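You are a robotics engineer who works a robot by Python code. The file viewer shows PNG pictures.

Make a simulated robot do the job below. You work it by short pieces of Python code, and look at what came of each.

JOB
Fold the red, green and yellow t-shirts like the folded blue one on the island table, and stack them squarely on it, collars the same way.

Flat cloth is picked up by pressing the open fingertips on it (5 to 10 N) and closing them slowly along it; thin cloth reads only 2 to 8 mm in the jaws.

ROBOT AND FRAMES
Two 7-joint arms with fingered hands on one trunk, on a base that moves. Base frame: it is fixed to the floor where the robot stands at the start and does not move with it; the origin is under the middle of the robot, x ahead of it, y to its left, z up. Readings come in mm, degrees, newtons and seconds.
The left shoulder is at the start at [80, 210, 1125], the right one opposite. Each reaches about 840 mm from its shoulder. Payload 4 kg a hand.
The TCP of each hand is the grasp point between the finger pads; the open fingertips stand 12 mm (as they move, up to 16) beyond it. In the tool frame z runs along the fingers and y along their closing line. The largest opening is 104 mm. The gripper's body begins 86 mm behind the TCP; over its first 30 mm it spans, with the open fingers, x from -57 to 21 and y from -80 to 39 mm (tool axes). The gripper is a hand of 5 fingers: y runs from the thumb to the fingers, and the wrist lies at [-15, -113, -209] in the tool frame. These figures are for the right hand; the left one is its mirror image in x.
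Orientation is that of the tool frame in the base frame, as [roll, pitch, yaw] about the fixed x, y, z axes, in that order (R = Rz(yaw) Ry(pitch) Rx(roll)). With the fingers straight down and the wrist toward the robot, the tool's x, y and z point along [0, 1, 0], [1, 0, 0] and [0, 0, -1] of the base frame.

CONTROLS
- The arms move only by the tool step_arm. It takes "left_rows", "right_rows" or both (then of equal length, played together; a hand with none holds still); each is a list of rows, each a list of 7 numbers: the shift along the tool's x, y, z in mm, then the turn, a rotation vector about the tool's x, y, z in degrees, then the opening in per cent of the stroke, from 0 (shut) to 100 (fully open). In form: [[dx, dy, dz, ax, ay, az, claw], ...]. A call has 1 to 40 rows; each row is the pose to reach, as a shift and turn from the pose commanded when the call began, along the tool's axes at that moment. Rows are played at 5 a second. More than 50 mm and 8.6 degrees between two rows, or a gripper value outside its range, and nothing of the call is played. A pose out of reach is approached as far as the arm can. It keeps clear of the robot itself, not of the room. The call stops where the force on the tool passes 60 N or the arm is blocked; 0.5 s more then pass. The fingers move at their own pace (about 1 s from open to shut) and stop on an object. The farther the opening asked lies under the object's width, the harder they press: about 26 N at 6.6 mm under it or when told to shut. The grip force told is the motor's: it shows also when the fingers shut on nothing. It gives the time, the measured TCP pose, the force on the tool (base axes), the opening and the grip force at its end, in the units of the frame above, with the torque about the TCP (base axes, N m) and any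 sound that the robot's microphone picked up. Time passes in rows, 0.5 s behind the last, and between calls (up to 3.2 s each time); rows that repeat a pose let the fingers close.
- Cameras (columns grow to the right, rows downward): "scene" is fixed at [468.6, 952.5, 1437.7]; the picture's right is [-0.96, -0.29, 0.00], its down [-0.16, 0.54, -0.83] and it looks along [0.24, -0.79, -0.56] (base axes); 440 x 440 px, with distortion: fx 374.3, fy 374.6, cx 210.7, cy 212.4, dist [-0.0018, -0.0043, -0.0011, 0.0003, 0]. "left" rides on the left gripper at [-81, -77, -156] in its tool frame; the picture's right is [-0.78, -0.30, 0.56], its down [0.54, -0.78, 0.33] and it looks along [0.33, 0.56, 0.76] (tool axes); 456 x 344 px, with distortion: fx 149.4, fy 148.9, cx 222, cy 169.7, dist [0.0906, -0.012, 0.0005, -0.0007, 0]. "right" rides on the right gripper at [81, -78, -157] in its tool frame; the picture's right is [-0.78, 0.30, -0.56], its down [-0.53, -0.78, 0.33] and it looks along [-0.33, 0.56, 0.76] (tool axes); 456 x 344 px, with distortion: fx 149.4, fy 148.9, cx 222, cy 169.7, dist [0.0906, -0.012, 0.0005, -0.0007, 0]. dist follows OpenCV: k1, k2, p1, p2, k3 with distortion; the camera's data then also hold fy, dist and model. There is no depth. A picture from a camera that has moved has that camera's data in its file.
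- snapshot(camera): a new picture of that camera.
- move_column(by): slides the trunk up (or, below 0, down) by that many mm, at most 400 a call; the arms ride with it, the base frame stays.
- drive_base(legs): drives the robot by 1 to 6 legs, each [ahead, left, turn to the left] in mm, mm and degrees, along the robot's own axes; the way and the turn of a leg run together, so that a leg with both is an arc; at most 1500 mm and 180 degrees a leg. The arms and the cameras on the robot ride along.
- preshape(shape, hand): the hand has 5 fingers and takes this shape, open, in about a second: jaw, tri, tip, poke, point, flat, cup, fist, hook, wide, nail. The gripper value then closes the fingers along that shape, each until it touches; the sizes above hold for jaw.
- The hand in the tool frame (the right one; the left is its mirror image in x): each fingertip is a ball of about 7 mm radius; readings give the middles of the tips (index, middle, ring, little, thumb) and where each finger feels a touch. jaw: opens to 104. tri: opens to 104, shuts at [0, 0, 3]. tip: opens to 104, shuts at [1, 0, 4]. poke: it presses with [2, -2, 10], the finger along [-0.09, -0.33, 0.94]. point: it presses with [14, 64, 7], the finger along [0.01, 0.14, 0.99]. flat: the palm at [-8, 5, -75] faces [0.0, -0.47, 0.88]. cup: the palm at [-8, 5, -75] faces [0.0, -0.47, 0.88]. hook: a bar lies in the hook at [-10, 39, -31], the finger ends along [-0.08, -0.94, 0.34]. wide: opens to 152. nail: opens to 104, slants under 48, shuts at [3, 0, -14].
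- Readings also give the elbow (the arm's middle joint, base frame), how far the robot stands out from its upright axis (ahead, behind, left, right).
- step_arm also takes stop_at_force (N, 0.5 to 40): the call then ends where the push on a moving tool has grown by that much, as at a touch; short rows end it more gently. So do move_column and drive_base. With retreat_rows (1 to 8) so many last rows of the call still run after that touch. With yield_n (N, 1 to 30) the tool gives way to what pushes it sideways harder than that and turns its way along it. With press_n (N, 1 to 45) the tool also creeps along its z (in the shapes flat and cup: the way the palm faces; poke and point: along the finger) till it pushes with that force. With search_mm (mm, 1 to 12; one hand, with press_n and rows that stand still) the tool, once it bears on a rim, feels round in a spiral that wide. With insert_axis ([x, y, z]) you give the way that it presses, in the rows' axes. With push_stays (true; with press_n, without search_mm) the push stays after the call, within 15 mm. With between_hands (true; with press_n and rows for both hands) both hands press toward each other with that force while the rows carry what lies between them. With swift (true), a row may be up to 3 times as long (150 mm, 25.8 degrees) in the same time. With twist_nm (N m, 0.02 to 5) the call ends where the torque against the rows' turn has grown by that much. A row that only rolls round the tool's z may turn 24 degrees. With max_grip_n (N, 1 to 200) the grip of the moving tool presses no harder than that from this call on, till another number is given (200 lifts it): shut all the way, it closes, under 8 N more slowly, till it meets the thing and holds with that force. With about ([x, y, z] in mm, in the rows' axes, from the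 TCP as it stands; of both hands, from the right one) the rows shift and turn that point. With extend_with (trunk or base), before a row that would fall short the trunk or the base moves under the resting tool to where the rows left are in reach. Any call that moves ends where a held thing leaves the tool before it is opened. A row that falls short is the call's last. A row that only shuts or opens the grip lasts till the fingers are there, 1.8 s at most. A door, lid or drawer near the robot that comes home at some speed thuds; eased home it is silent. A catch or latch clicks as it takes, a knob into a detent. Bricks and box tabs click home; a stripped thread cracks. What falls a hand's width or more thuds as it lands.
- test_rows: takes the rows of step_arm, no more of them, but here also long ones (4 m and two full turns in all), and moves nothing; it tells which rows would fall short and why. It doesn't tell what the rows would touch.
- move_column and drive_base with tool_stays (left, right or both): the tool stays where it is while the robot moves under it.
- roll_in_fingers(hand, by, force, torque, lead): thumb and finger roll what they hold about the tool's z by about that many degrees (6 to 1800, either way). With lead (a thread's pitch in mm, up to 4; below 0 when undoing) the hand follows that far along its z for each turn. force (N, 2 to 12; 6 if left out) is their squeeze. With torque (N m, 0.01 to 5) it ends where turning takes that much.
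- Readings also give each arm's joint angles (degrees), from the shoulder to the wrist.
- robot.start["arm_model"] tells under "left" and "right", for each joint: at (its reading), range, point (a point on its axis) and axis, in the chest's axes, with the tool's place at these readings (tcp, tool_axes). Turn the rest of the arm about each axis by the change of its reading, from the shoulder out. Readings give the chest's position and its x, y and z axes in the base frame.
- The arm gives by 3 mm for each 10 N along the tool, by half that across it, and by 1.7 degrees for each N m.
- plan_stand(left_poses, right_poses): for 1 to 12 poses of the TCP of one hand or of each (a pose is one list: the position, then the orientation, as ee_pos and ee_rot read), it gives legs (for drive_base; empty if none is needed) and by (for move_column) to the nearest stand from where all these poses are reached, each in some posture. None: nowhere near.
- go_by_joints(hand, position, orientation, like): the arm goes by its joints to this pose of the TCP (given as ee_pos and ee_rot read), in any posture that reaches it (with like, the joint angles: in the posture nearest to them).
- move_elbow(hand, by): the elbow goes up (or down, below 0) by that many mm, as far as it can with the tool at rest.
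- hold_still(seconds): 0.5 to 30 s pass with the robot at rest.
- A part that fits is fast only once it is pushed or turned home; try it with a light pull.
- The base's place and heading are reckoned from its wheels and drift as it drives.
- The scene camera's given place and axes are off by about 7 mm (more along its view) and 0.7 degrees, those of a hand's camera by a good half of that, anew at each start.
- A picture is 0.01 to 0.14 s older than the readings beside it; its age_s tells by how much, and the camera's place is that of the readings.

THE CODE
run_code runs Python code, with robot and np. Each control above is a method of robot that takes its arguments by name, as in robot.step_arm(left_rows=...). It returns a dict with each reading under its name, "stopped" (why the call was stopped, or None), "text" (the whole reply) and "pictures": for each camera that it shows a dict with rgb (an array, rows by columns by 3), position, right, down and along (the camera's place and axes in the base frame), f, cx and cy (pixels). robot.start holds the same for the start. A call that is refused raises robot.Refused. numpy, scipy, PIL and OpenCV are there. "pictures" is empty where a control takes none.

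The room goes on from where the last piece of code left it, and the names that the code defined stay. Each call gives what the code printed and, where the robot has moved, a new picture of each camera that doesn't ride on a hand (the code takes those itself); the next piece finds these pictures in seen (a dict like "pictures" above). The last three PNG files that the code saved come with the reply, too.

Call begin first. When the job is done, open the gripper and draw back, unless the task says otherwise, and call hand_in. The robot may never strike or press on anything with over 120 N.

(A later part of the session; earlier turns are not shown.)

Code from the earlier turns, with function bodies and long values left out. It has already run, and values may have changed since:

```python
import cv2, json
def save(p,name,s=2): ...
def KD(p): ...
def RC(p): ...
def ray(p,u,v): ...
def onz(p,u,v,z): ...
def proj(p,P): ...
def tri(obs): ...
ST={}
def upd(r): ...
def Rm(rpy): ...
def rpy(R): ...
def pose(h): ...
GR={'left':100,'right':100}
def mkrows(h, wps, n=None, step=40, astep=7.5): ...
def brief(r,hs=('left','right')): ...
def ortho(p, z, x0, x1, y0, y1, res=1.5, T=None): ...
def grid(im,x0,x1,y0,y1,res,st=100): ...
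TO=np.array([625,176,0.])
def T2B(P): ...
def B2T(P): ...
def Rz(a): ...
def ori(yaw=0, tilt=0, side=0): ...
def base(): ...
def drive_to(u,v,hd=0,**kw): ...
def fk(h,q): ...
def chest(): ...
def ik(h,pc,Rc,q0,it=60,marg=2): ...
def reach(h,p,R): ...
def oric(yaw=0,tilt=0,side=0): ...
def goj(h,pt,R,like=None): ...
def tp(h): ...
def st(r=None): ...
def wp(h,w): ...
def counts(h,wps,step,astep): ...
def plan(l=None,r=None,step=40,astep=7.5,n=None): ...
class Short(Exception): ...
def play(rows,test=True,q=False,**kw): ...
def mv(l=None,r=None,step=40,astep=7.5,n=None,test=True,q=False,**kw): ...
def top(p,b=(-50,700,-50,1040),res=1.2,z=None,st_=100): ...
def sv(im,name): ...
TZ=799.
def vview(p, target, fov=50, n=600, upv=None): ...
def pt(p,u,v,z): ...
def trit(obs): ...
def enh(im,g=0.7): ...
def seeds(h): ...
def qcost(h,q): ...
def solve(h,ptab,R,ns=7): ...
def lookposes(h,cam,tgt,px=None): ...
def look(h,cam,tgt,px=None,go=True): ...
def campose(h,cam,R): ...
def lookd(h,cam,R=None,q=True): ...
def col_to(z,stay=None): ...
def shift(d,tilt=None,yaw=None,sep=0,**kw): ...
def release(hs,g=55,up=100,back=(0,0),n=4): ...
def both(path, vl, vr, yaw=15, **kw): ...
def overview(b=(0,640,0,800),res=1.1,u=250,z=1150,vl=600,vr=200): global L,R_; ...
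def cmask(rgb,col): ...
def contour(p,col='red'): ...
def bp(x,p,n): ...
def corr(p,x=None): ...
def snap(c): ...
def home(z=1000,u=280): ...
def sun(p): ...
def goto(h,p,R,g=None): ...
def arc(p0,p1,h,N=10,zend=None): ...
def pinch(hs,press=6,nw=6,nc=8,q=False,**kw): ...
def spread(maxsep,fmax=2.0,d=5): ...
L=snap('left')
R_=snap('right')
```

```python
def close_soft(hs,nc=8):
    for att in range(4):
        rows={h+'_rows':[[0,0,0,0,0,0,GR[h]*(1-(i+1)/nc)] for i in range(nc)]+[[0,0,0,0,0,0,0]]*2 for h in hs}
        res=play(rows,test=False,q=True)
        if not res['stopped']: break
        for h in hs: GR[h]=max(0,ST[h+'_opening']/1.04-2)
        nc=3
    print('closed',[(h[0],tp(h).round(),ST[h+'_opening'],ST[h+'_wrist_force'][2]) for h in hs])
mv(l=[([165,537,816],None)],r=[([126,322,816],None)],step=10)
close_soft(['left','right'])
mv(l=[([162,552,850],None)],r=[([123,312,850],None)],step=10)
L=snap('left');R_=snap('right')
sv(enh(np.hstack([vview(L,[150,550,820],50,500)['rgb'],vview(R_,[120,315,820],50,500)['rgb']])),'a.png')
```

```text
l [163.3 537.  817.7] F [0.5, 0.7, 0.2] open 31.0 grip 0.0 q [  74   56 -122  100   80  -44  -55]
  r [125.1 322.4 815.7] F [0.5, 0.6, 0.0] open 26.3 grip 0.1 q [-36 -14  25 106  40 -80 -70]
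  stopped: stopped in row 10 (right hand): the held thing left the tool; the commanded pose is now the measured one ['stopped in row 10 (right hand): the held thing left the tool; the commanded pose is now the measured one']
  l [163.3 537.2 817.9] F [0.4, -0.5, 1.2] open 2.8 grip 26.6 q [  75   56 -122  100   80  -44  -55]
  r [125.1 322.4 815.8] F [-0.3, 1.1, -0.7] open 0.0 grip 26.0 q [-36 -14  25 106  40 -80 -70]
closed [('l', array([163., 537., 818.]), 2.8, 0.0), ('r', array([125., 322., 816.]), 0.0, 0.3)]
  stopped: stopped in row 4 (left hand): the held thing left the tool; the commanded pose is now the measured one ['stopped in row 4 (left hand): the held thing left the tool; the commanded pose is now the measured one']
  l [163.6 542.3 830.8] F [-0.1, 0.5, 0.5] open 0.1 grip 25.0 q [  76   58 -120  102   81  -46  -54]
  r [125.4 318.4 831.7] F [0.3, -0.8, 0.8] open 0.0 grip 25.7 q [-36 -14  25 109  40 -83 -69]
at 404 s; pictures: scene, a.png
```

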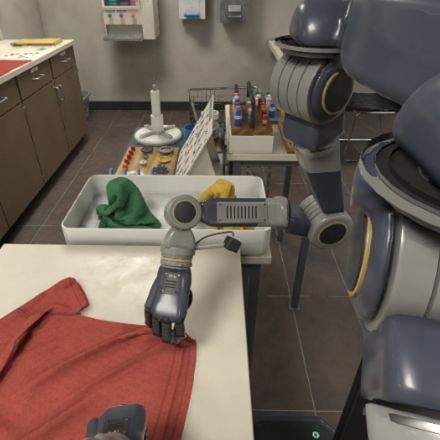

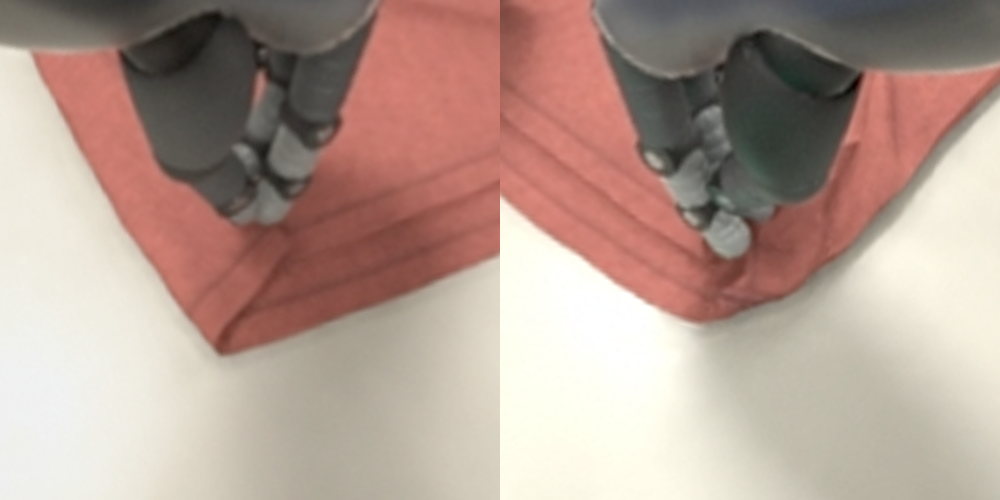

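```python
mv(l=[([165,520,860],ori(-80),0)],r=[([130,340,860],ori(80),0)],q=True)
mv(l=[([165,520,819],None)],r=[([135,370,820],None)],step=15,q=True,test=False)
r=mv(r=[(None,None)],n=[8],press_n=10,push_stays=True,test=False)
r=mv(l=[(None,None),([160,660,819],None)],n=[6,18],press_n=1.5,test=False)
mv(l=[(tp('left')+[0,-30,70],None)],q=True,test=False)
L=snap('left');R_=snap('right')
sv(enh(np.hstack([vview(L,[150,570,810],60,500)['rgb'],vview(R_,[120,400,810],60,500)['rgb']])),'a.png')
```

```text
l [164.  519.1 818.6] F [0.1, -0.4, -0.1] open 0.1 grip 25.8 q [  72   55 -121  101   76  -44  -50]
  r [134.2 372.2 810.8] F [-1.4, -0.5, 10.7] open 0.0 grip 25.6 q [-39  -9  19 103  35 -75 -62]
  l [159.2 660.  812.9] F [-0.5, 0.7, 1.2] open 0.1 grip 25.2 q [  89   60 -118   91   97  -55  -84]
  r [134.2 372.2 810.9] F [-0.4, -0.6, 9.4] open 0.0 grip 26.1 q [-39  -9  19 103  35 -75 -62]
at 414 s; pictures: scene, a.png
```

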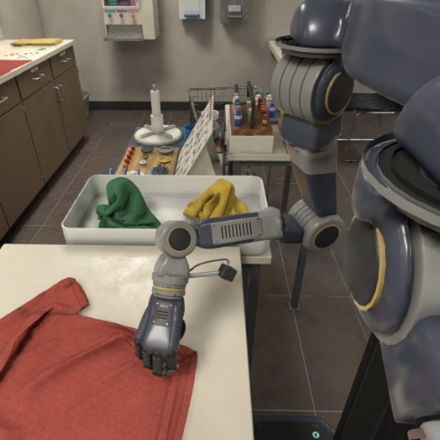

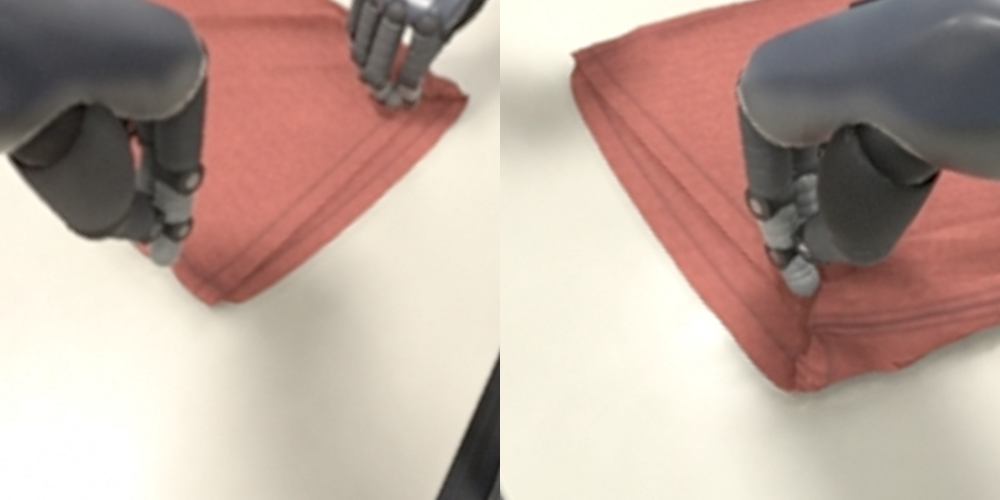

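```python
def up(hs,d=60,dxy=(0,0)): return mv(**{h[0]:[(tp(h)+[dxy[0],dxy[1],d],None)] for h in hs},q=True,test=False,step=25)
def holdat(h,uv,R,F=10,z=822):
    mv(**{h[0]:[([uv[0],uv[1],z+45],R,0)]},q=True);mv(**{h[0]:[([uv[0],uv[1],z],None)]},step=20,q=True,test=False)
    mv(**{h[0]:[(None,None)]},n=[8],press_n=F,push_stays=True,test=False,q=True)
def stroke(h,a,b,R,F=1.5,z=819):
    mv(**{h[0]:[([a[0],a[1],z+45],R,0)]},q=True);mv(**{h[0]:[([a[0],a[1],z],None)]},step=20,q=True,test=False)
    n=int(np.hypot(a[0]-b[0],a[1]-b[1])/9)+1
    mv(**{h[0]:[(None,None),([b[0],b[1],z],None)]},n=[6,min(n,34)],press_n=F,test=False,q=True);up([h],50)
up(['right'],50)
holdat('left',[155,540],ori(-80))
stroke('right',[122,350],[110,225],ori(80))
up(['left'])
overview(z=1030,u=220)
```

```text
at 431 s; pictures: scene, a.png
```

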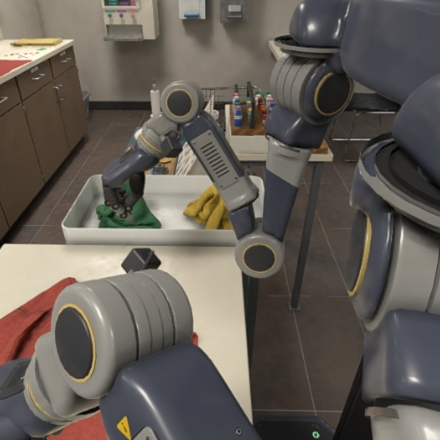

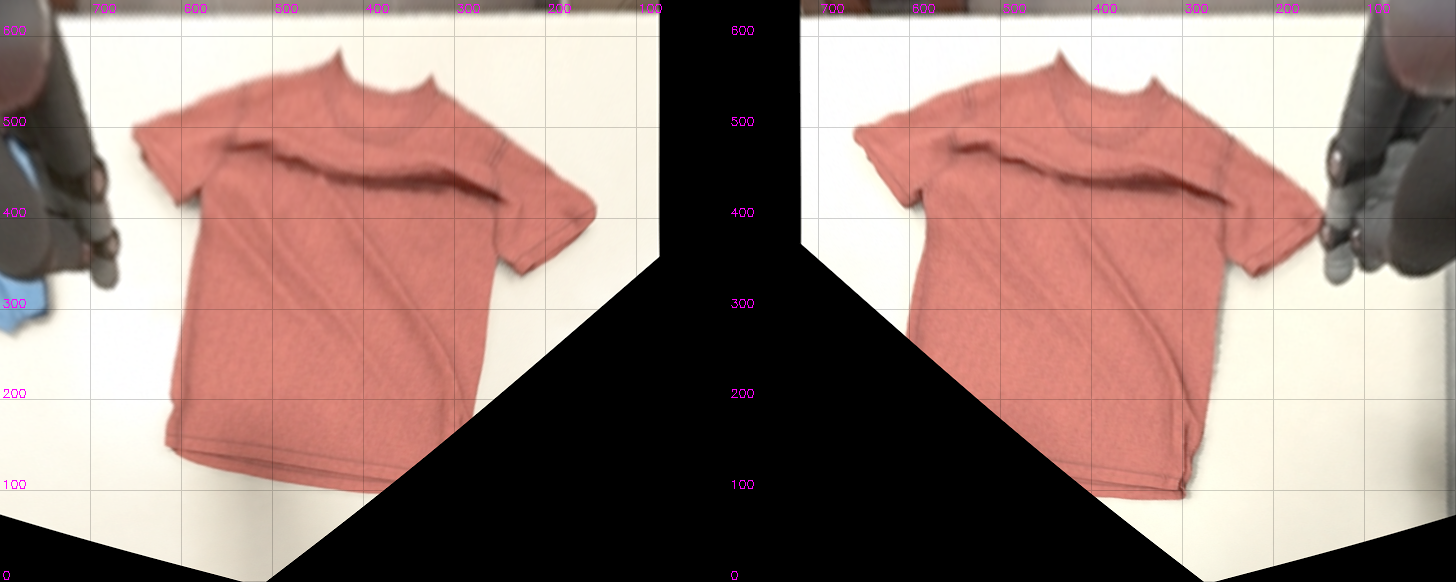

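```python
mv(l=[([165,600,880],ori(-10),42)],r=[([150,230,860],ori(30,10),42)],q=True)
L=snap('left');R_=snap('right')
sv(enh(np.hstack([vview(L,[160,590,805],50,500,[1,0,0])['rgb'],vview(R_,[130,300,805],50,500,[1,0,0])['rgb']])),'a.png')
```

```text
at 432 s; pictures: scene, a.png
```

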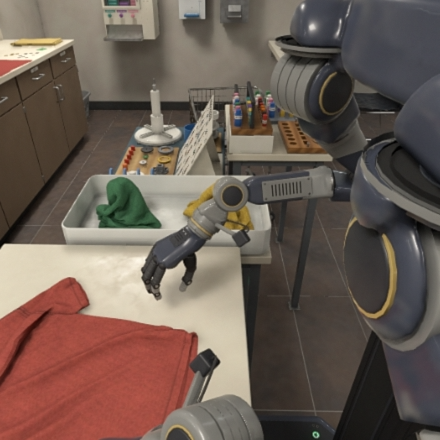

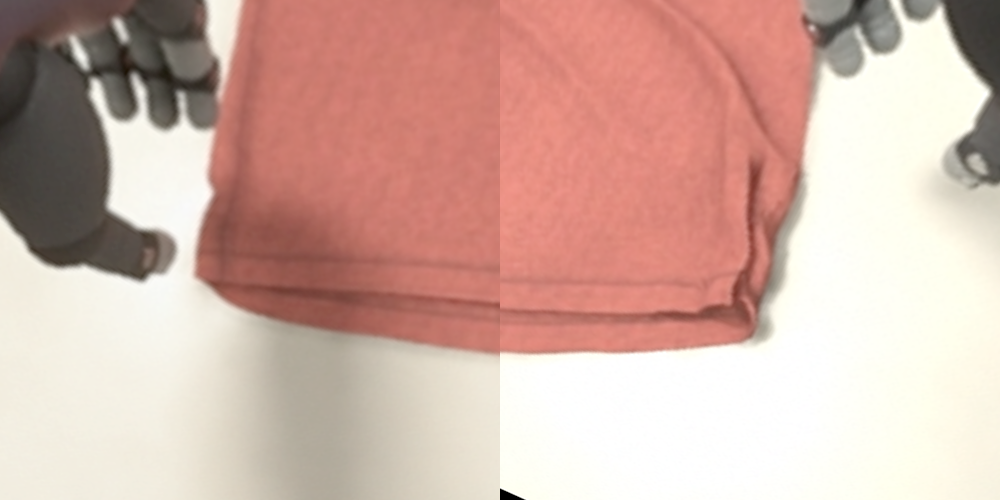

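```python
print(pt(vview(L,[160,590,805],50,500,[1,0,0]),197,275,803),pt(vview(R_,[130,300,805],50,500,[1,0,0]),252,335,803))
mv(l=[([163,598,880],ori(-5))],r=[([114,312,880],ori(10))],q=True)
mv(l=[([163,598,824],None)],r=[([114,312,824],None)],step=25,q=True)
pinch(['left','right'])
mv(l=[([160,590,900],None),([120,532,900],ori(-10))],r=[([120,300,900],None),([120,238,900],ori(10))],step=15)
spread(325,1.5,d=4)
```

```text
[150.16675656 617.17218294 803.        ] [ 92.43106493 299.70519934 803.        ]
pinched [('l', array([163., 598., 814.]), 7.2, 7.5), ('r', array([113., 316., 812.]), 9.2, 7.5)]
  l [119.5 532.  894.3] F [0.0, 0.2, 0.3] open 3.2 grip 25.5 q [  86   50 -144  133   -6  -71   65]
  r [119.3 235.5 898.9] F [-0.4, 1.1, -0.6] open 4.8 grip 26.3 q [ -8 -34   0 134   1 -64  -2]
 sep 297 T 0.4; sep 302 T 0.6; sep 311 T 1.6;
at 447 s; pictures: scene
```

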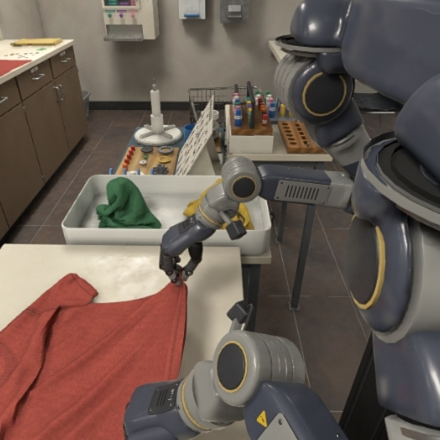

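```python
col_to(1330,stay='both')
vl,vr=tp('left')[1]-2,tp('right')[1]+2
both([(70,860,0),(45,824,0)],vl,vr,yaw=10,step=12)
release(['left','right'],g=42,back=(-5,0))
home();overview(z=1060,u=220)
```

```text
Traceback (most recent call last):
  File "code63", line 4, in <module>
    both([(70,860,0),(45,824,0)],vl,vr,yaw=10,step=12)
    ~~~~^^^^^^^^^^^^^^^^^^^^^^^^^^^^^^^^^^^^^^^^^^^^^^
  File "code35", line 4, in both
    return mv(l=[([u,vl,z],ori(-yaw,t)) for u,z,t in path],r=[([u,vr,z],ori(yaw,t)) for u,z,t in path],**kw)
  File "code11", line 29, in mv
    return play(plan(l,r,step,astep,n),test,q,**kw)
  File "code11", line 23, in play
    if 'fall short' in t: raise Short(t.split('fingertips at')[0])
                          ^^^^^^^^^^^^^^^^^^^^^^^^^^^^^^^^^^^^^^^^
Short: left hand would fall short: row 1, 2, 3, 4, 5, 6, 7, 8, 9, 10 (row 1: joint 3 at its end (1 is at the shoulder); short by 9.0 mm and 0.0 degrees; another posture of the arm reaches the last pose; with extend_with the robot looks for a place from which the rows are in reach)
left
at 449 s; pictures: scene
```

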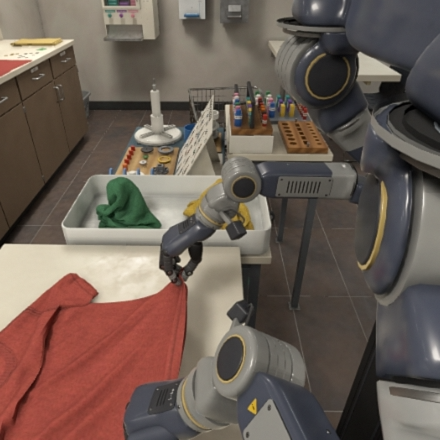

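```python
shift([0,0,-40],step=12,q=True,test=False)
r=upd(robot.drive_base(legs=[[-75,0,0]]));st(r);print(base())
mv(l=[([tp('left')[0],vl,824],None)],r=[([tp('right')[0],vr,824],None)],step=12,test=False)
release(['left','right'],g=42,back=(0,0))
home();overview(z=1060,u=220)
```

```text
stopped: None ['left hand out of reach, approached as far as the arm can: row 2 (row 2: joint 3 at its end (1 is at the shoulder); short by 11.0 mm and 0.0 degrees)']
  l [121.3 538.3 885. ] F [1.2, -0.9, -0.4] open 3.0 grip 25.5 q [  74   58 -147  128   -9  -67   82]
  r [119.8 228.1 878.4] F [-0.9, 1.6, 0.4] open 4.8 grip 26.7 q [ -8 -36   2 126   4 -53  -4]
  l [ 47.3 538.2 887.4] F [1.4, -1.3, -0.9] open 3.0 grip 26.0 q [  74   58 -147  128   -9  -67   82]
  r [ 47.  228.1 877.4] F [-1.3, 1.5, 0.2] open 4.8 grip 26.0 q [ -8 -36   2 126   4 -53  -4]
[-248.05482353  396.17805912    0.        ]
  stopped: None ['left hand out of reach, approached as far as the arm can: row 1 (row 1: joint 3 at its end (1 is at the shoulder); short by 9.0 mm and 0.0 degrees)']
  l [ 49.1 536.8 886.1] F [1.3, -1.1, -0.1] open 3.0 grip 26.4 q [  74   58 -146  127   -9  -67   82]
  r [ 46.7 228.8 868.2] F [0.7, 0.8, -0.5] open 4.8 grip 25.9 q [ -8 -37   2 125   4 -52  -4]
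at 461 s; pictures: scene, a.png
```

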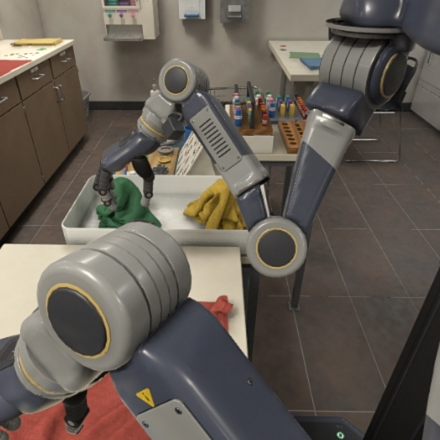

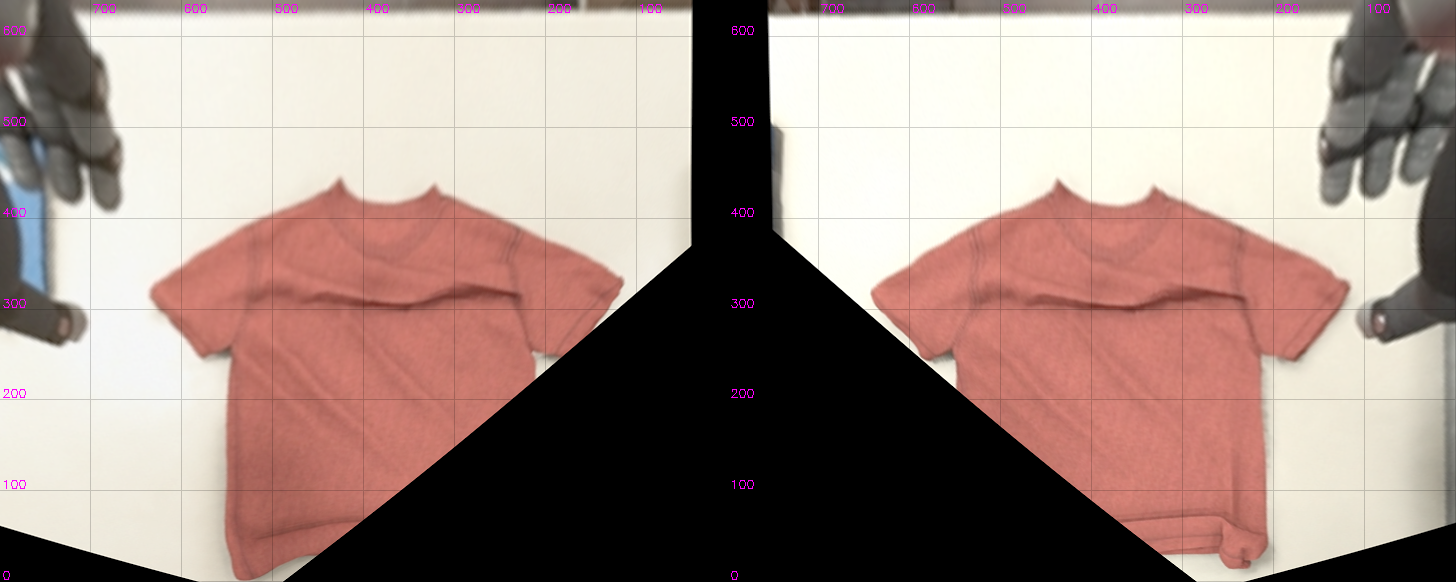

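```python
_play0=play
def play(rows,test=True,q=False,**kw):
    res=_play0(rows,test,q,**kw)
    if 'out of reach' in res['text']: raise Short('fell short while moving')
    return res
col_to(1270)
mv(l=[([385,478,880],ori(0,10),0)],r=[([385,272,880],ori(0,10),0)],q=True)
mv(l=[([385,478,820],None)],r=[([385,272,820],None)],q=True,step=20)
mv(l=[(None,None),([500,480,820],None)],r=[(None,None),([500,270,820],None)],n=[6,12],press_n=3)
up(['left','right'])
mv(l=[([200,560,900],ori(-20))],r=[([200,200,900],ori(20))],q=True)
L=snap('left');R_=snap('right')
sv(enh(np.hstack([top(L,(60,440,350,620),.6,z=TZ+6,st_=50),top(R_,(60,440,150,420),.6,z=TZ+6,st_=50)])),'a.png')
```

```text
l [501.8 479.8 812.4] F [0.1, 0.8, 0.9] open 0.0 grip 26.3 q [ -7  60 -54  11  18 -24  41]
  r [503.1 269.4 814.4] F [-0.1, -1.0, 1.3] open 0.0 grip 25.8 q [-15  58  52  17 -47 -22   2]
at 476 s; pictures: scene, a.png
```

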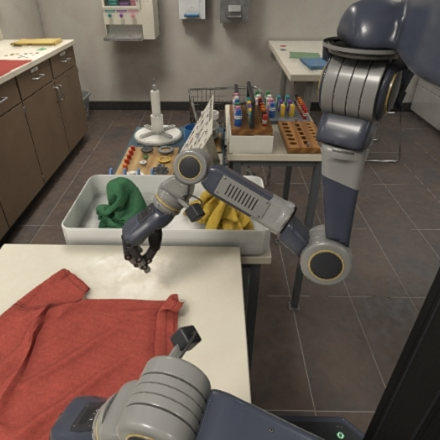

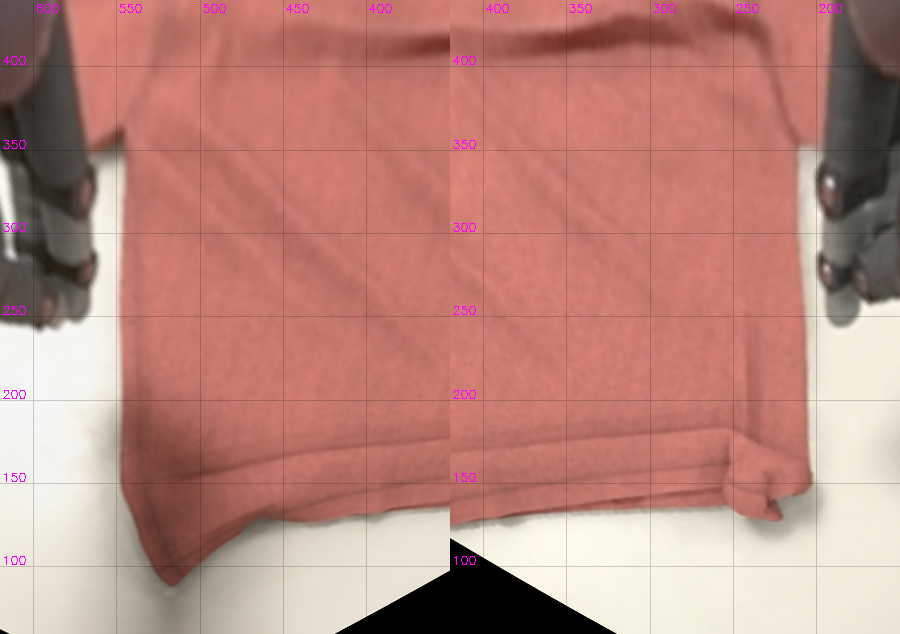

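```python
drive_to(-215,385)
goto('left',[490,330,880],ori(-35,15))
goto('right',[300,240,880],ori(70))
holdat('left',[490,330],ori(-35,15),z=824)
stroke('right',[290,245],[50,228],ori(70),F=2)
stroke('right',[260,340],[50,340],ori(70),F=2)
up(['left'])
mv(l=[([330,560,950],ori(-20))],r=[([330,200,950],ori(20))],q=True)
overview(z=1060,u=220)
```

```text
base [-216.7  383.6    0. ] None
  stopped: None ['left hand out of reach, approached as far as the arm can: row 5 (row 5: joint 4 at its end (1 is at the shoulder); short by 0.0 mm and 0.0 degrees)']
  l [494.  326.5 812.5] F [-0.6, 0.1, 6.3] open 0.0 grip 26.0 q [-17  60 -38   3  86 -17 -57]
  r [298.9 239.5 879.3] F [0.2, 0.3, -0.7] open 0.0 grip 26.3 q [ -5  29  17  76  28 -97 -75]
Traceback (most recent call last):
  File "code66", line 5, in <module>
    holdat('left',[490,330],ori(-35,15),z=824)
    ~~~~~~^^^^^^^^^^^^^^^^^^^^^^^^^^^^^^^^^^^^
  File "code60", line 5, in holdat
    mv(**{h[0]:[(None,None)]},n=[8],press_n=F,push_stays=True,test=False,q=True)
    ~~^^^^^^^^^^^^^^^^^^^^^^^^^^^^^^^^^^^^^^^^^^^^^^^^^^^^^^^^^^^^^^^^^^^^^^^^^^
  File "code11", line 29, in mv
    return play(plan(l,r,step,astep,n),test,q,**kw)
  File "code65", line 5, in play
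    if 'out of reach' in res['text']: raise Short('fell short while moving')
                                      ^^^^^^^^^^^^^^^^^^^^^^^^^^^^^^^^^^^^^^
Short: fell short while moving
at 490 s; pictures: scene
```

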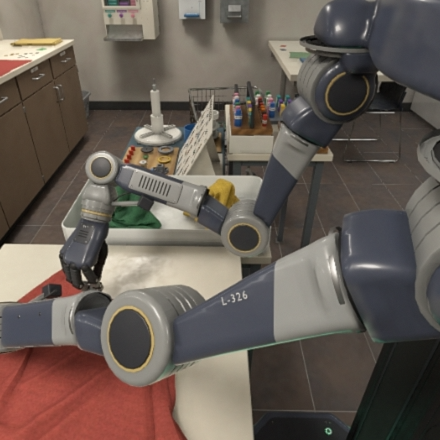

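```python
stroke('right',[290,245],[50,228],ori(70),F=1.5);st()
stroke('right',[260,340],[50,340],ori(70),F=1.5);st()
up(['left'])
home();overview(z=1060,u=220)
```

```text
l [492.9 324.9 812.2] F [-0.6, -1.1, 5.3] open 0.0 grip 25.5 q [-17  60 -38   3  86 -17 -57]
  r [ 49.5 229.2 860.3] F [-0.6, 0.9, -0.7] open 0.0 grip 26.3 q [ -5 -22  18 121  43 -92 -77]
  l [493.  325.2 811.2] F [-1.1, -0.2, 5.3] open 0.0 grip 25.9 q [-17  60 -38   3  86 -17 -57]
  r [ 48.5 340.8 863.5] F [-0.5, 0.4, -0.5] open 0.0 grip 25.8 q [-19 -20   0 122  29 -77 -52]
at 523 s; pictures: scene, a.png
```

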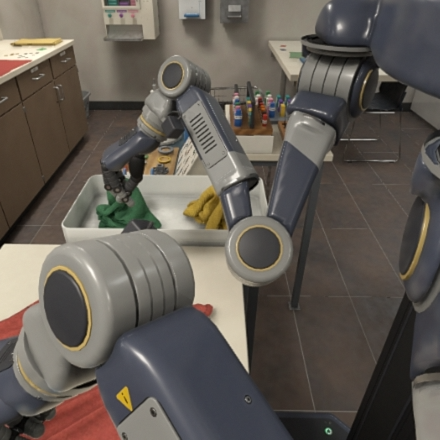

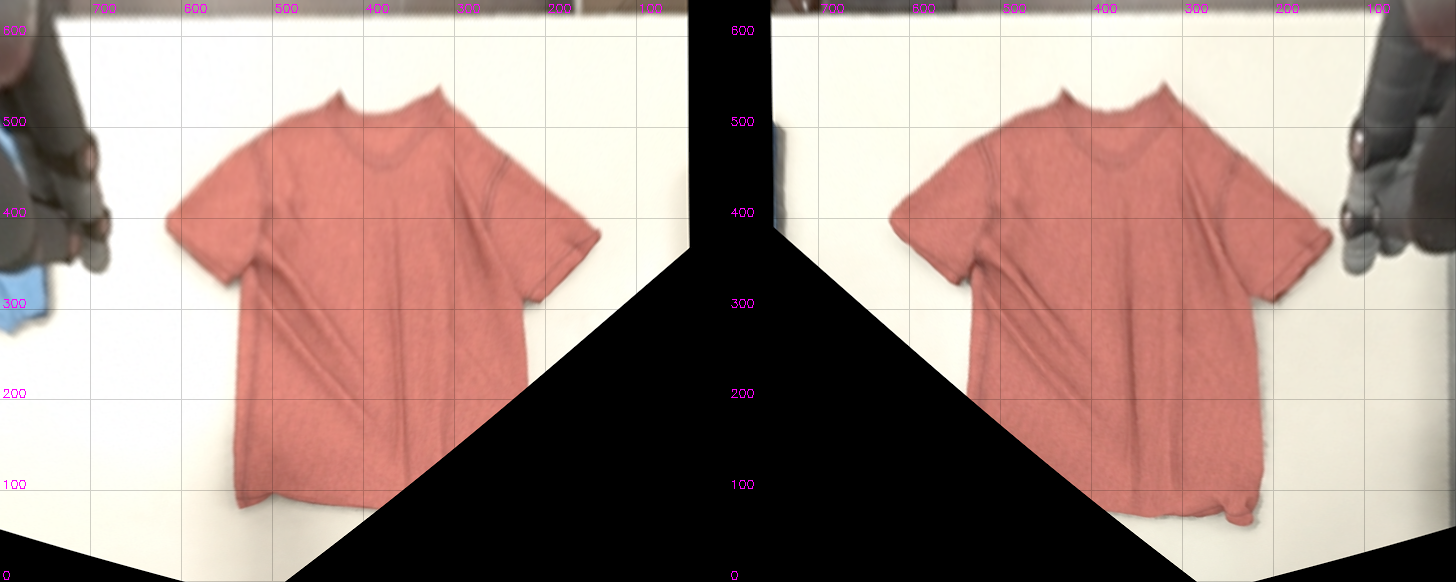

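```python
drive_to(-300,385)
mv(l=[([110,570,870],ori(-20,10),50)],r=[([110,180,870],ori(20,10),50)],q=True)
L=snap('left');R_=snap('right')
sv(enh(np.hstack([vview(L,[100,480,805],65,600,[1,0,0])['rgb'],vview(R_,[90,270,805],65,600,[1,0,0])['rgb']])),'a.png')
```

```text
base [-298.4  386.3    0.1] None
at 527 s; pictures: scene, a.png
```

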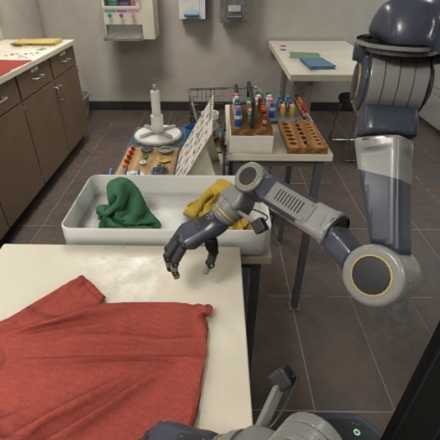

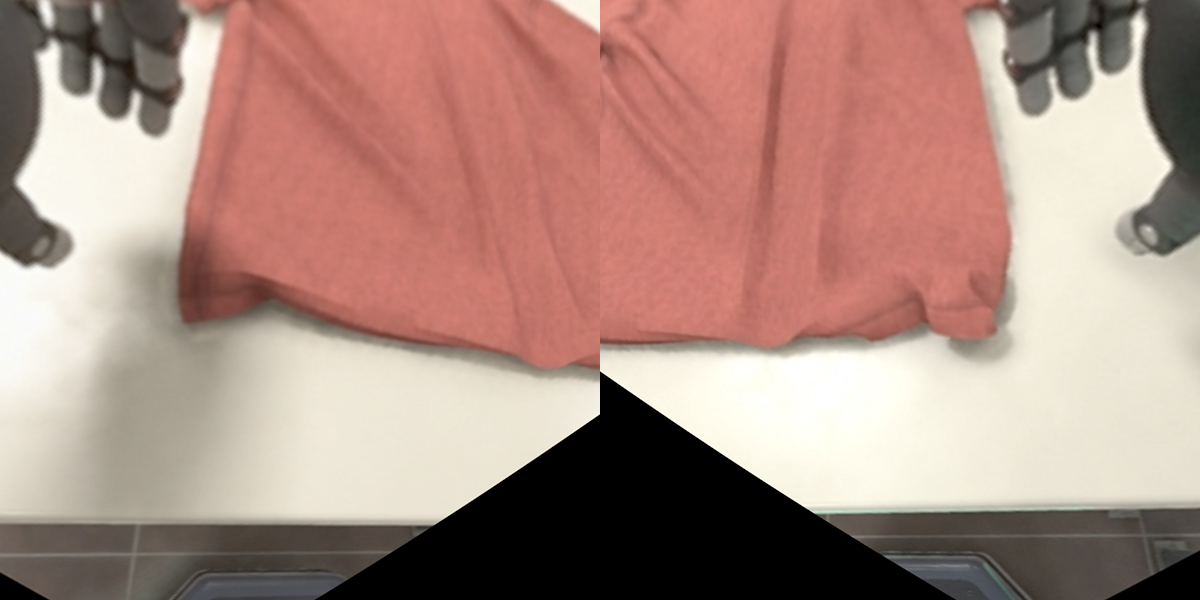

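```python
drive_to(-180,385)
def hover(pl,pr,Rl,Rr,g=40,z=880,half=90,show=True,name='a.png'):
    global L,R_
    W={}
    if pl is not None: W['l']=[([pl[0],pl[1],z],Rl,g)]
    if pr is not None: W['r']=[([pr[0],pr[1],z],Rr,g)]
    try: mv(**W,q=True)
    except Short:
        for k,h in(('l','left'),('r','right')):
            if k in W: goto(h,*W[k][0])
    ims=[]
    for p,h in((pl,'left'),(pr,'right')):
        if p is None: continue
        s=snap(h);b=(p[0]-half,p[0]+half,p[1]-half,p[1]+half);im=enh(top(s,b,.45,z=TZ+5,st_=20 if half<70 else 50))
        cv2.drawMarker(im,(im.shape[1]//2,im.shape[0]//2),(0,0,255),cv2.MARKER_CROSS,14,1);ims.append(im[:int(2*half/.45),:int(2*half/.45)])
        if h=='left': L=s
        else: R_=s
    if show: sv(np.hstack(ims),name)
hover([468,528],[452,232],ori(30,5),ori(-30,5),z=920,half=110)
```

```text
base [-177.2  387.8    0. ] None
at 531 s; pictures: scene, a.png
```

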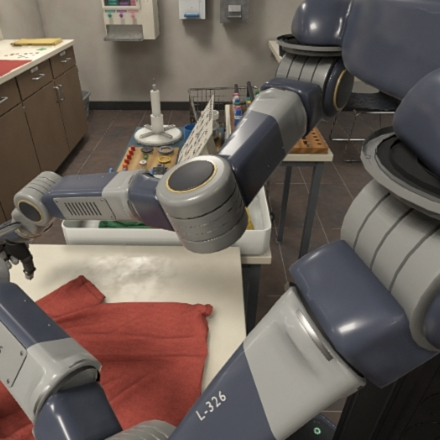

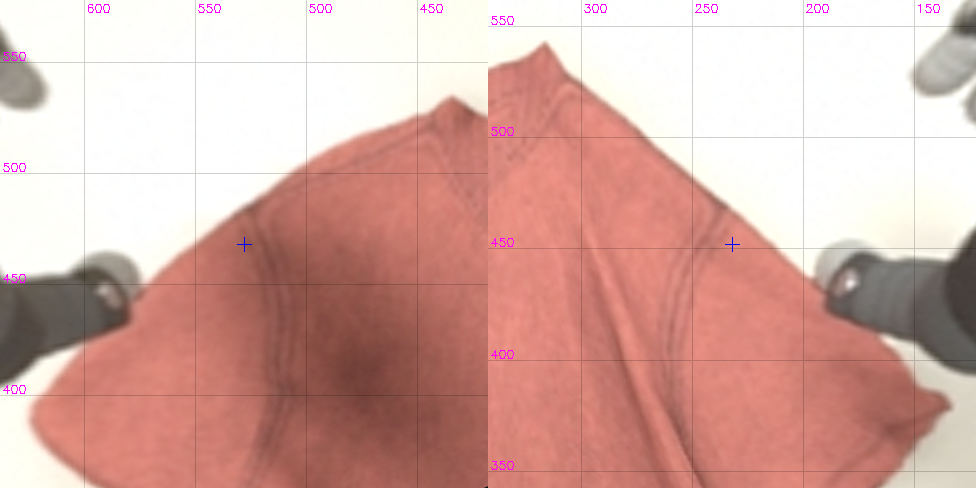

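```python
def grab(pl,pr,z=826,**kw):
    W={};hs=[]
    if pl is not None: W['l']=[([pl[0],pl[1],max(tp('left')[2]-30,z+30)],None),([pl[0],pl[1],z],None)];hs.append('left')
    if pr is not None: W['r']=[([pr[0],pr[1],max(tp('right')[2]-30,z+30)],None),([pr[0],pr[1],z],None)];hs.append('right')
    mv(**W,step=25,q=True);return pinch(hs,**kw)
def shake(d,cycles=4,hs=('left','right')):
    rows={}
    for h in hs:
        R=pose(h)[1];e=R.T@(T2B(d)-TO);rr=[]
        for i in range(cycles): rr+=[[*e,0,0,0,0],[*(-e),0,0,0,0]]
        rr+=[[0]*7]*5;rows[h+'_rows']=[[float(x) for x in r] for r in rr]
    return play(rows,test=False,q=True,swift=True)
grab([464,536],[449,226])
mv(l=[([400,536,950],ori(10,5))],r=[([400,226,950],ori(-10,5))],step=25)
col_to(1440)
both([(330,1200,15),(330,1350,40)],538,224,yaw=0,step=35)
spread(340,1.0,d=3)
shake([55,0,25],4);st()
L=snap('left');R_=snap('right');sv(enh(np.hstack([L['rgb'],R_['rgb']])),'a.png')
```

```text
pinched [('l', array([466., 537., 812.]), 5.3, 6.8), ('r', array([450., 225., 812.]), 2.9, 6.5)]
  l [399.  538.3 946.1] F [0.6, 1.0, 0.0] open 4.6 grip 25.5 q [ 32  42 -65  90   9 -79  48]
  r [402.1 225.7 945.3] F [-0.2, 0.0, 0.6] open 1.8 grip 26.3 q [-57  72  99  91 -47 -46 -39]
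  l [ 327.5  534.9 1349.6] F [0.4, -0.5, -0.8] open 4.5 grip 26.5 q [ 43  46 -66 131  -2 -83  42]
  r [ 328.5  223.9 1351.9] F [-0.3, 0.6, -0.2] open 1.8 grip 26.5 q [-74  73  82 132 -17 -63 -63]
 sep 311 T 0.4; sep 319 T 0.1; sep 325 T 0.2; sep 331 T 0.1; sep 337 T 0.7;
  l [ 331.2  548.4 1349.2] F [0.3, -0.6, -0.8] open 4.0 grip 25.5 q [ 46  43 -63 132   0 -80  38]
  r [ 326.9  210.5 1349.8] F [0.1, 0.3, -1.4] open 1.8 grip 26.1 q [-71  72  82 133 -15 -66 -64]
at 561 s; pictures: scene, a.png
```

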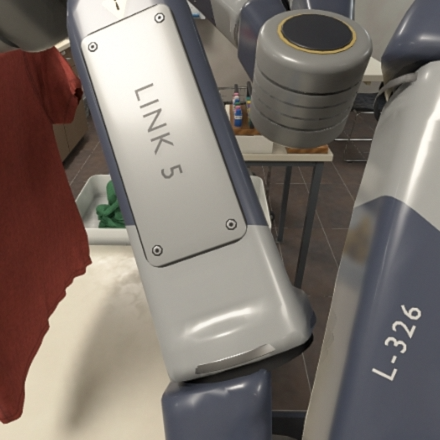

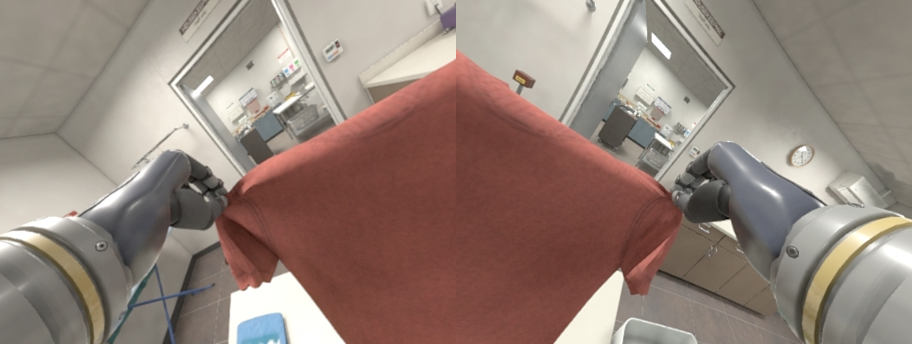

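```python
shift([-50,0,-30],tilt=30,yaw=0,q=True)
drive_to(-540,385)
col_to(1230)
vl,vr=tp('left')[1]-2,tp('right')[1]+2
both([(-90,980,15)],vl,vr,yaw=0,step=35)
save(snap('scene'),'a.png')
```

```text
base [-536.9  380.3    0.6] None
  l [-86.4 543.9 979.3] F [0.9, 0.6, -0.7] open 4.0 grip 25.9 q [ 65  24 -85 129   0 -83  30]
  r [-90.1 210.1 979.1] F [0.1, 0.7, -0.7] open 1.9 grip 26.0 q [-78  65 104 130 -19 -66 -60]
at 573 s; pictures: scene, a.png
```

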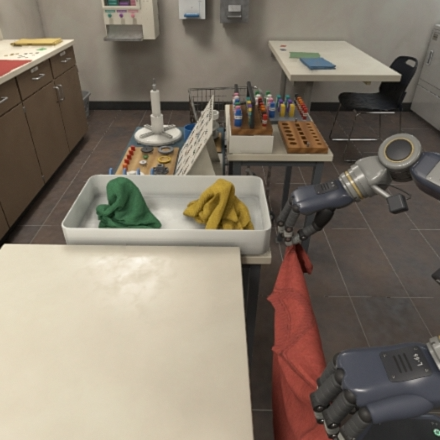

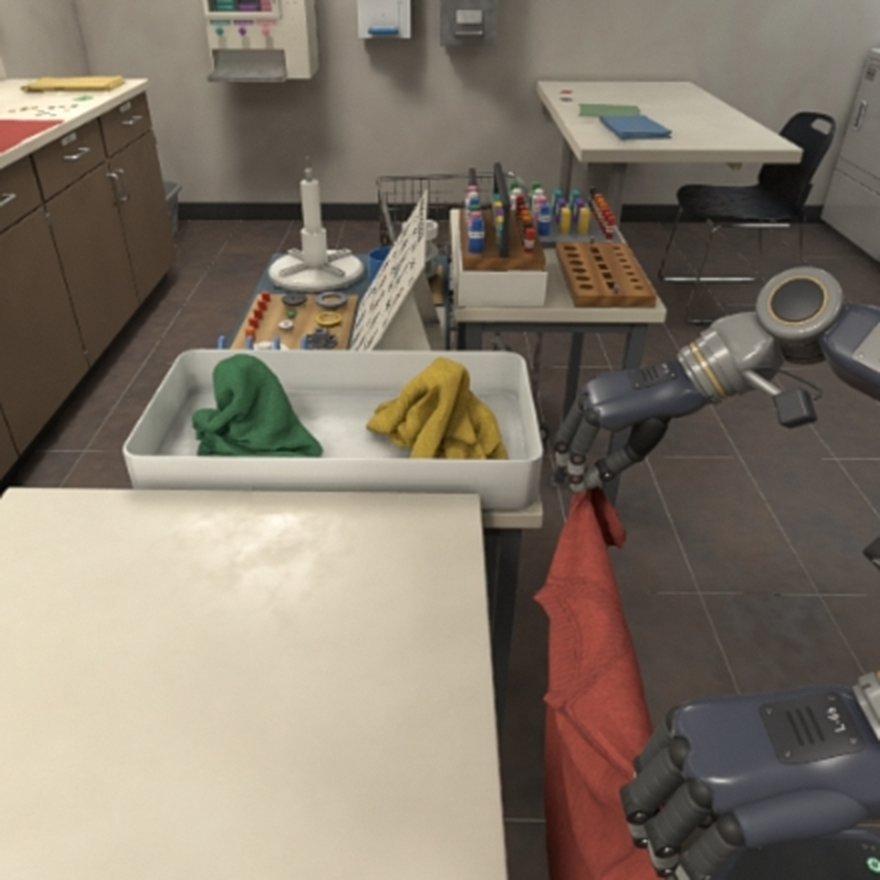

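```python
vl,vr=tp('left')[1],tp('right')[1]
both([(-60,910,15),(110,880,20)],vl,vr,yaw=0,step=25,q=True)
drive_to(-175,385)
vl,vr=tp('left')[1],tp('right')[1]
both([(490,875,25),(505,850,30),(505,824,25)],vl,vr,yaw=0,step=12)
release(['left','right'],g=42,back=(0,0))
col_to(1330);home()
overview(z=1080,u=260)
```

```text
base [-177.5  384.9    0.2] None
  l [506.4 541.  823.1] F [0.4, -0.3, 1.0] open 2.6 grip 26.1 q [ 29  36 -63  64 -13 -31  53]
  r [504.6 209.1 825.1] F [-0.5, -0.1, 0.3] open 1.8 grip 26.4 q [-43  50  90  65   8 -28 -71]
at 594 s; pictures: scene, a.png
```

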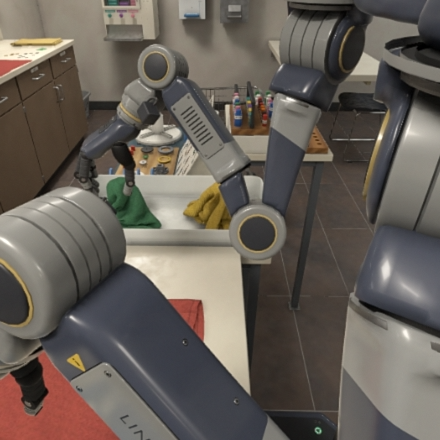

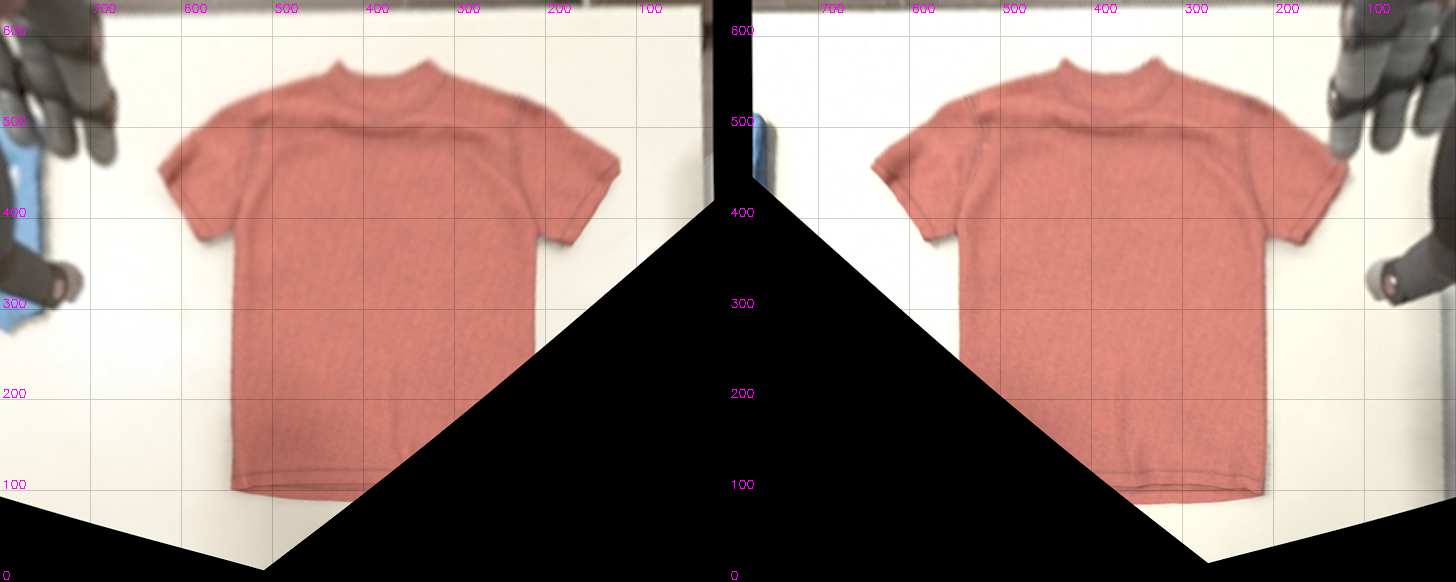

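```python
def pinch(hs,press=6,nw=6,nc=8,fix=None,**kw):
    # fix: dict hand -> 'thumb' or 'fingers': that side stays where it is while the other closes
    g0={h:GR[h] for h in hs};fix=fix or {}
    for att in range(4):
        rows={}
        for h in hs:
            g=g0[h];s={'thumb':-1,'fingers':1}.get(fix.get(h),0)*0.52*max(0,g-5)
            rows[h+'_rows']=[[0,0,0,0,0,0,g]]*nw+[[0,s*min(1,(i+1)/nc*g/max(g-5,1)),0,0,0,0,g*(1-(i+1)/nc)] for i in range(nc)]+[[0,s,0,0,0,0,0]]*3
        res=play(rows,test=False,q=True,press_n=press,**kw)
        if not res['stopped']: break
        g0={h:max(0,ST[h+'_opening']/1.04-2) for h in hs};nw=1;nc=max(2,int(max(g0.values())/5))
    print('pinched',[(h[0],tp(h).round(),ST[h+'_opening'],ST[h+'_wrist_force'][2]) for h in hs])
    return res
col_to(1260)
goto('left',[438,607,900],ori(-60),40)
goto('right',[115,536,900],ori(80),40)
hover([438,607],[115,536],ori(-60),ori(80),z=900);st()
```

```text
l [438.  607.4 899.7] F [-0.5, -1.0, 0.6] open 42.4 grip 0.0 q [ 28  52 -34  51  59 -79 -64]
  r [116.  535.6 901.3] F [0.7, 0.3, 0.0] open 41.3 grip 0.0 q [-52  15   2 100  17 -82 -28]
at 602 s; pictures: scene, a.png
```

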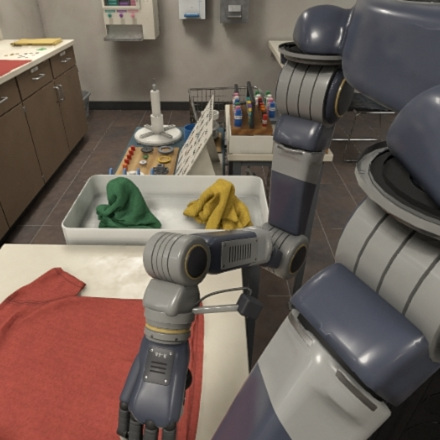

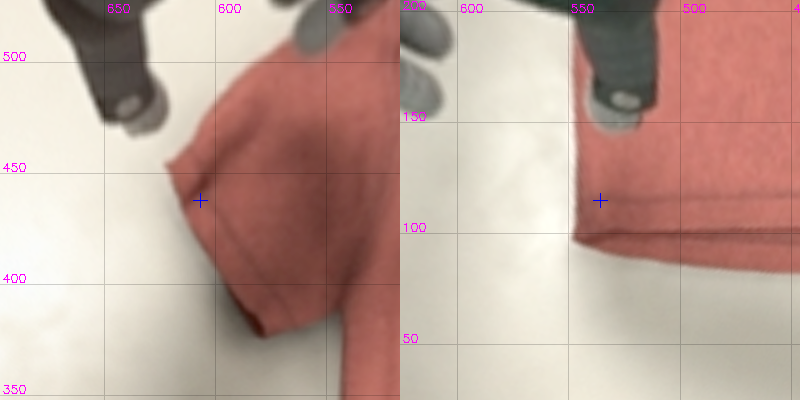

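```python
grab([438,607],[114,538],fix={'left':'fingers','right':'thumb'})
a,b=tp('left'),tp('right')
pl=arc(a,[452,361,825],85,N=14);pr=arc(b,[114,437,823],32,N=14)
wl=[(q,ori(-60,-15*(i+1)/14)) for i,q in enumerate(pl)];wr=[(q,ori(80,20*(i+1)/14)) for i,q in enumerate(pr)]
mv(l=wl,r=wr,n=[2]*14)
L=snap('left');R_=snap('right');b_=(60,600,250,600);sv(enh(np.hstack([top(L,b_,.9,z=TZ+8),top(R_,b_,.9,z=TZ+8)])),'a.png')
```

```text
pinched [('l', array([449., 590., 813.]), 6.1, 5.8), ('r', array([110., 522., 811.]), 4.8, 6.9)]
  l [453.8 360.8 821. ] F [-0.4, -0.2, 0.2] open 4.7 grip 25.7 q [-17  68 -35   5  50 -56 -47]
  r [112.  433.6 822.2] F [-0.6, 0.0, 0.6] open 0.1 grip 26.4 q [-40 -14  12 102  54 -57 -69]
at 615 s; pictures: scene, a.png
```

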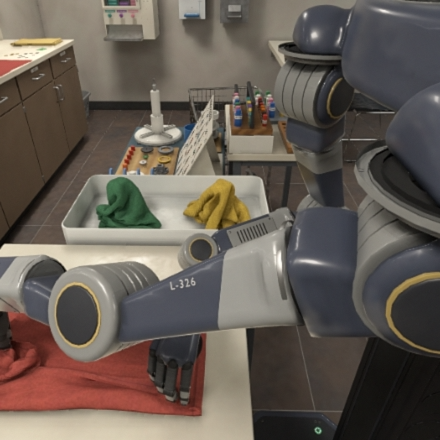

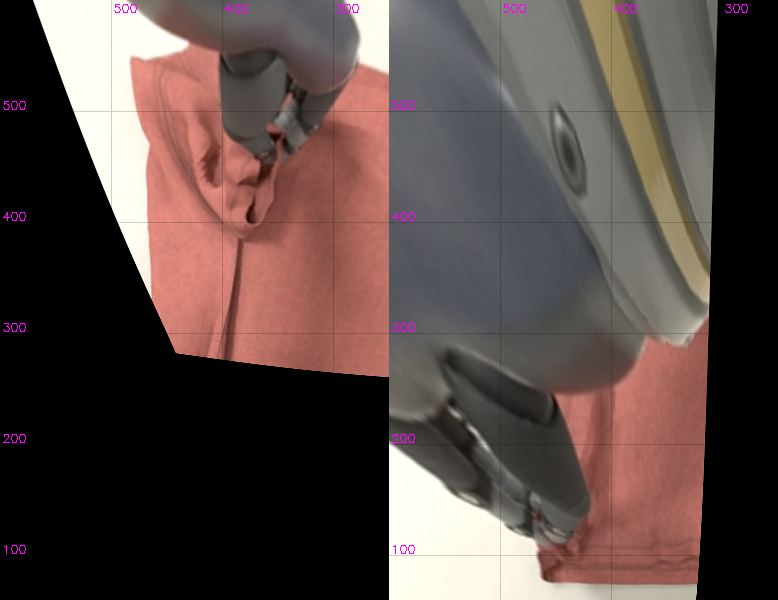

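```python
mv(l=[(None,None,35)],r=[(None,None,35)],n=[4],q=True,test=False)
mv(l=[(tp('left')+[-8,-15,12],None),(tp('left')+[-30,-25,70],None)],r=[(tp('right')+[0,-20,10],None),(tp('right')+[0,-30,70],None)],step=12,q=True,test=False)
up(['left','right'],50,(-30,0))
col_to(1330);home();overview(z=1060,u=260,b=(40,620,80,680),res=.9)
```

```text
at 629 s; pictures: scene, a.png
```

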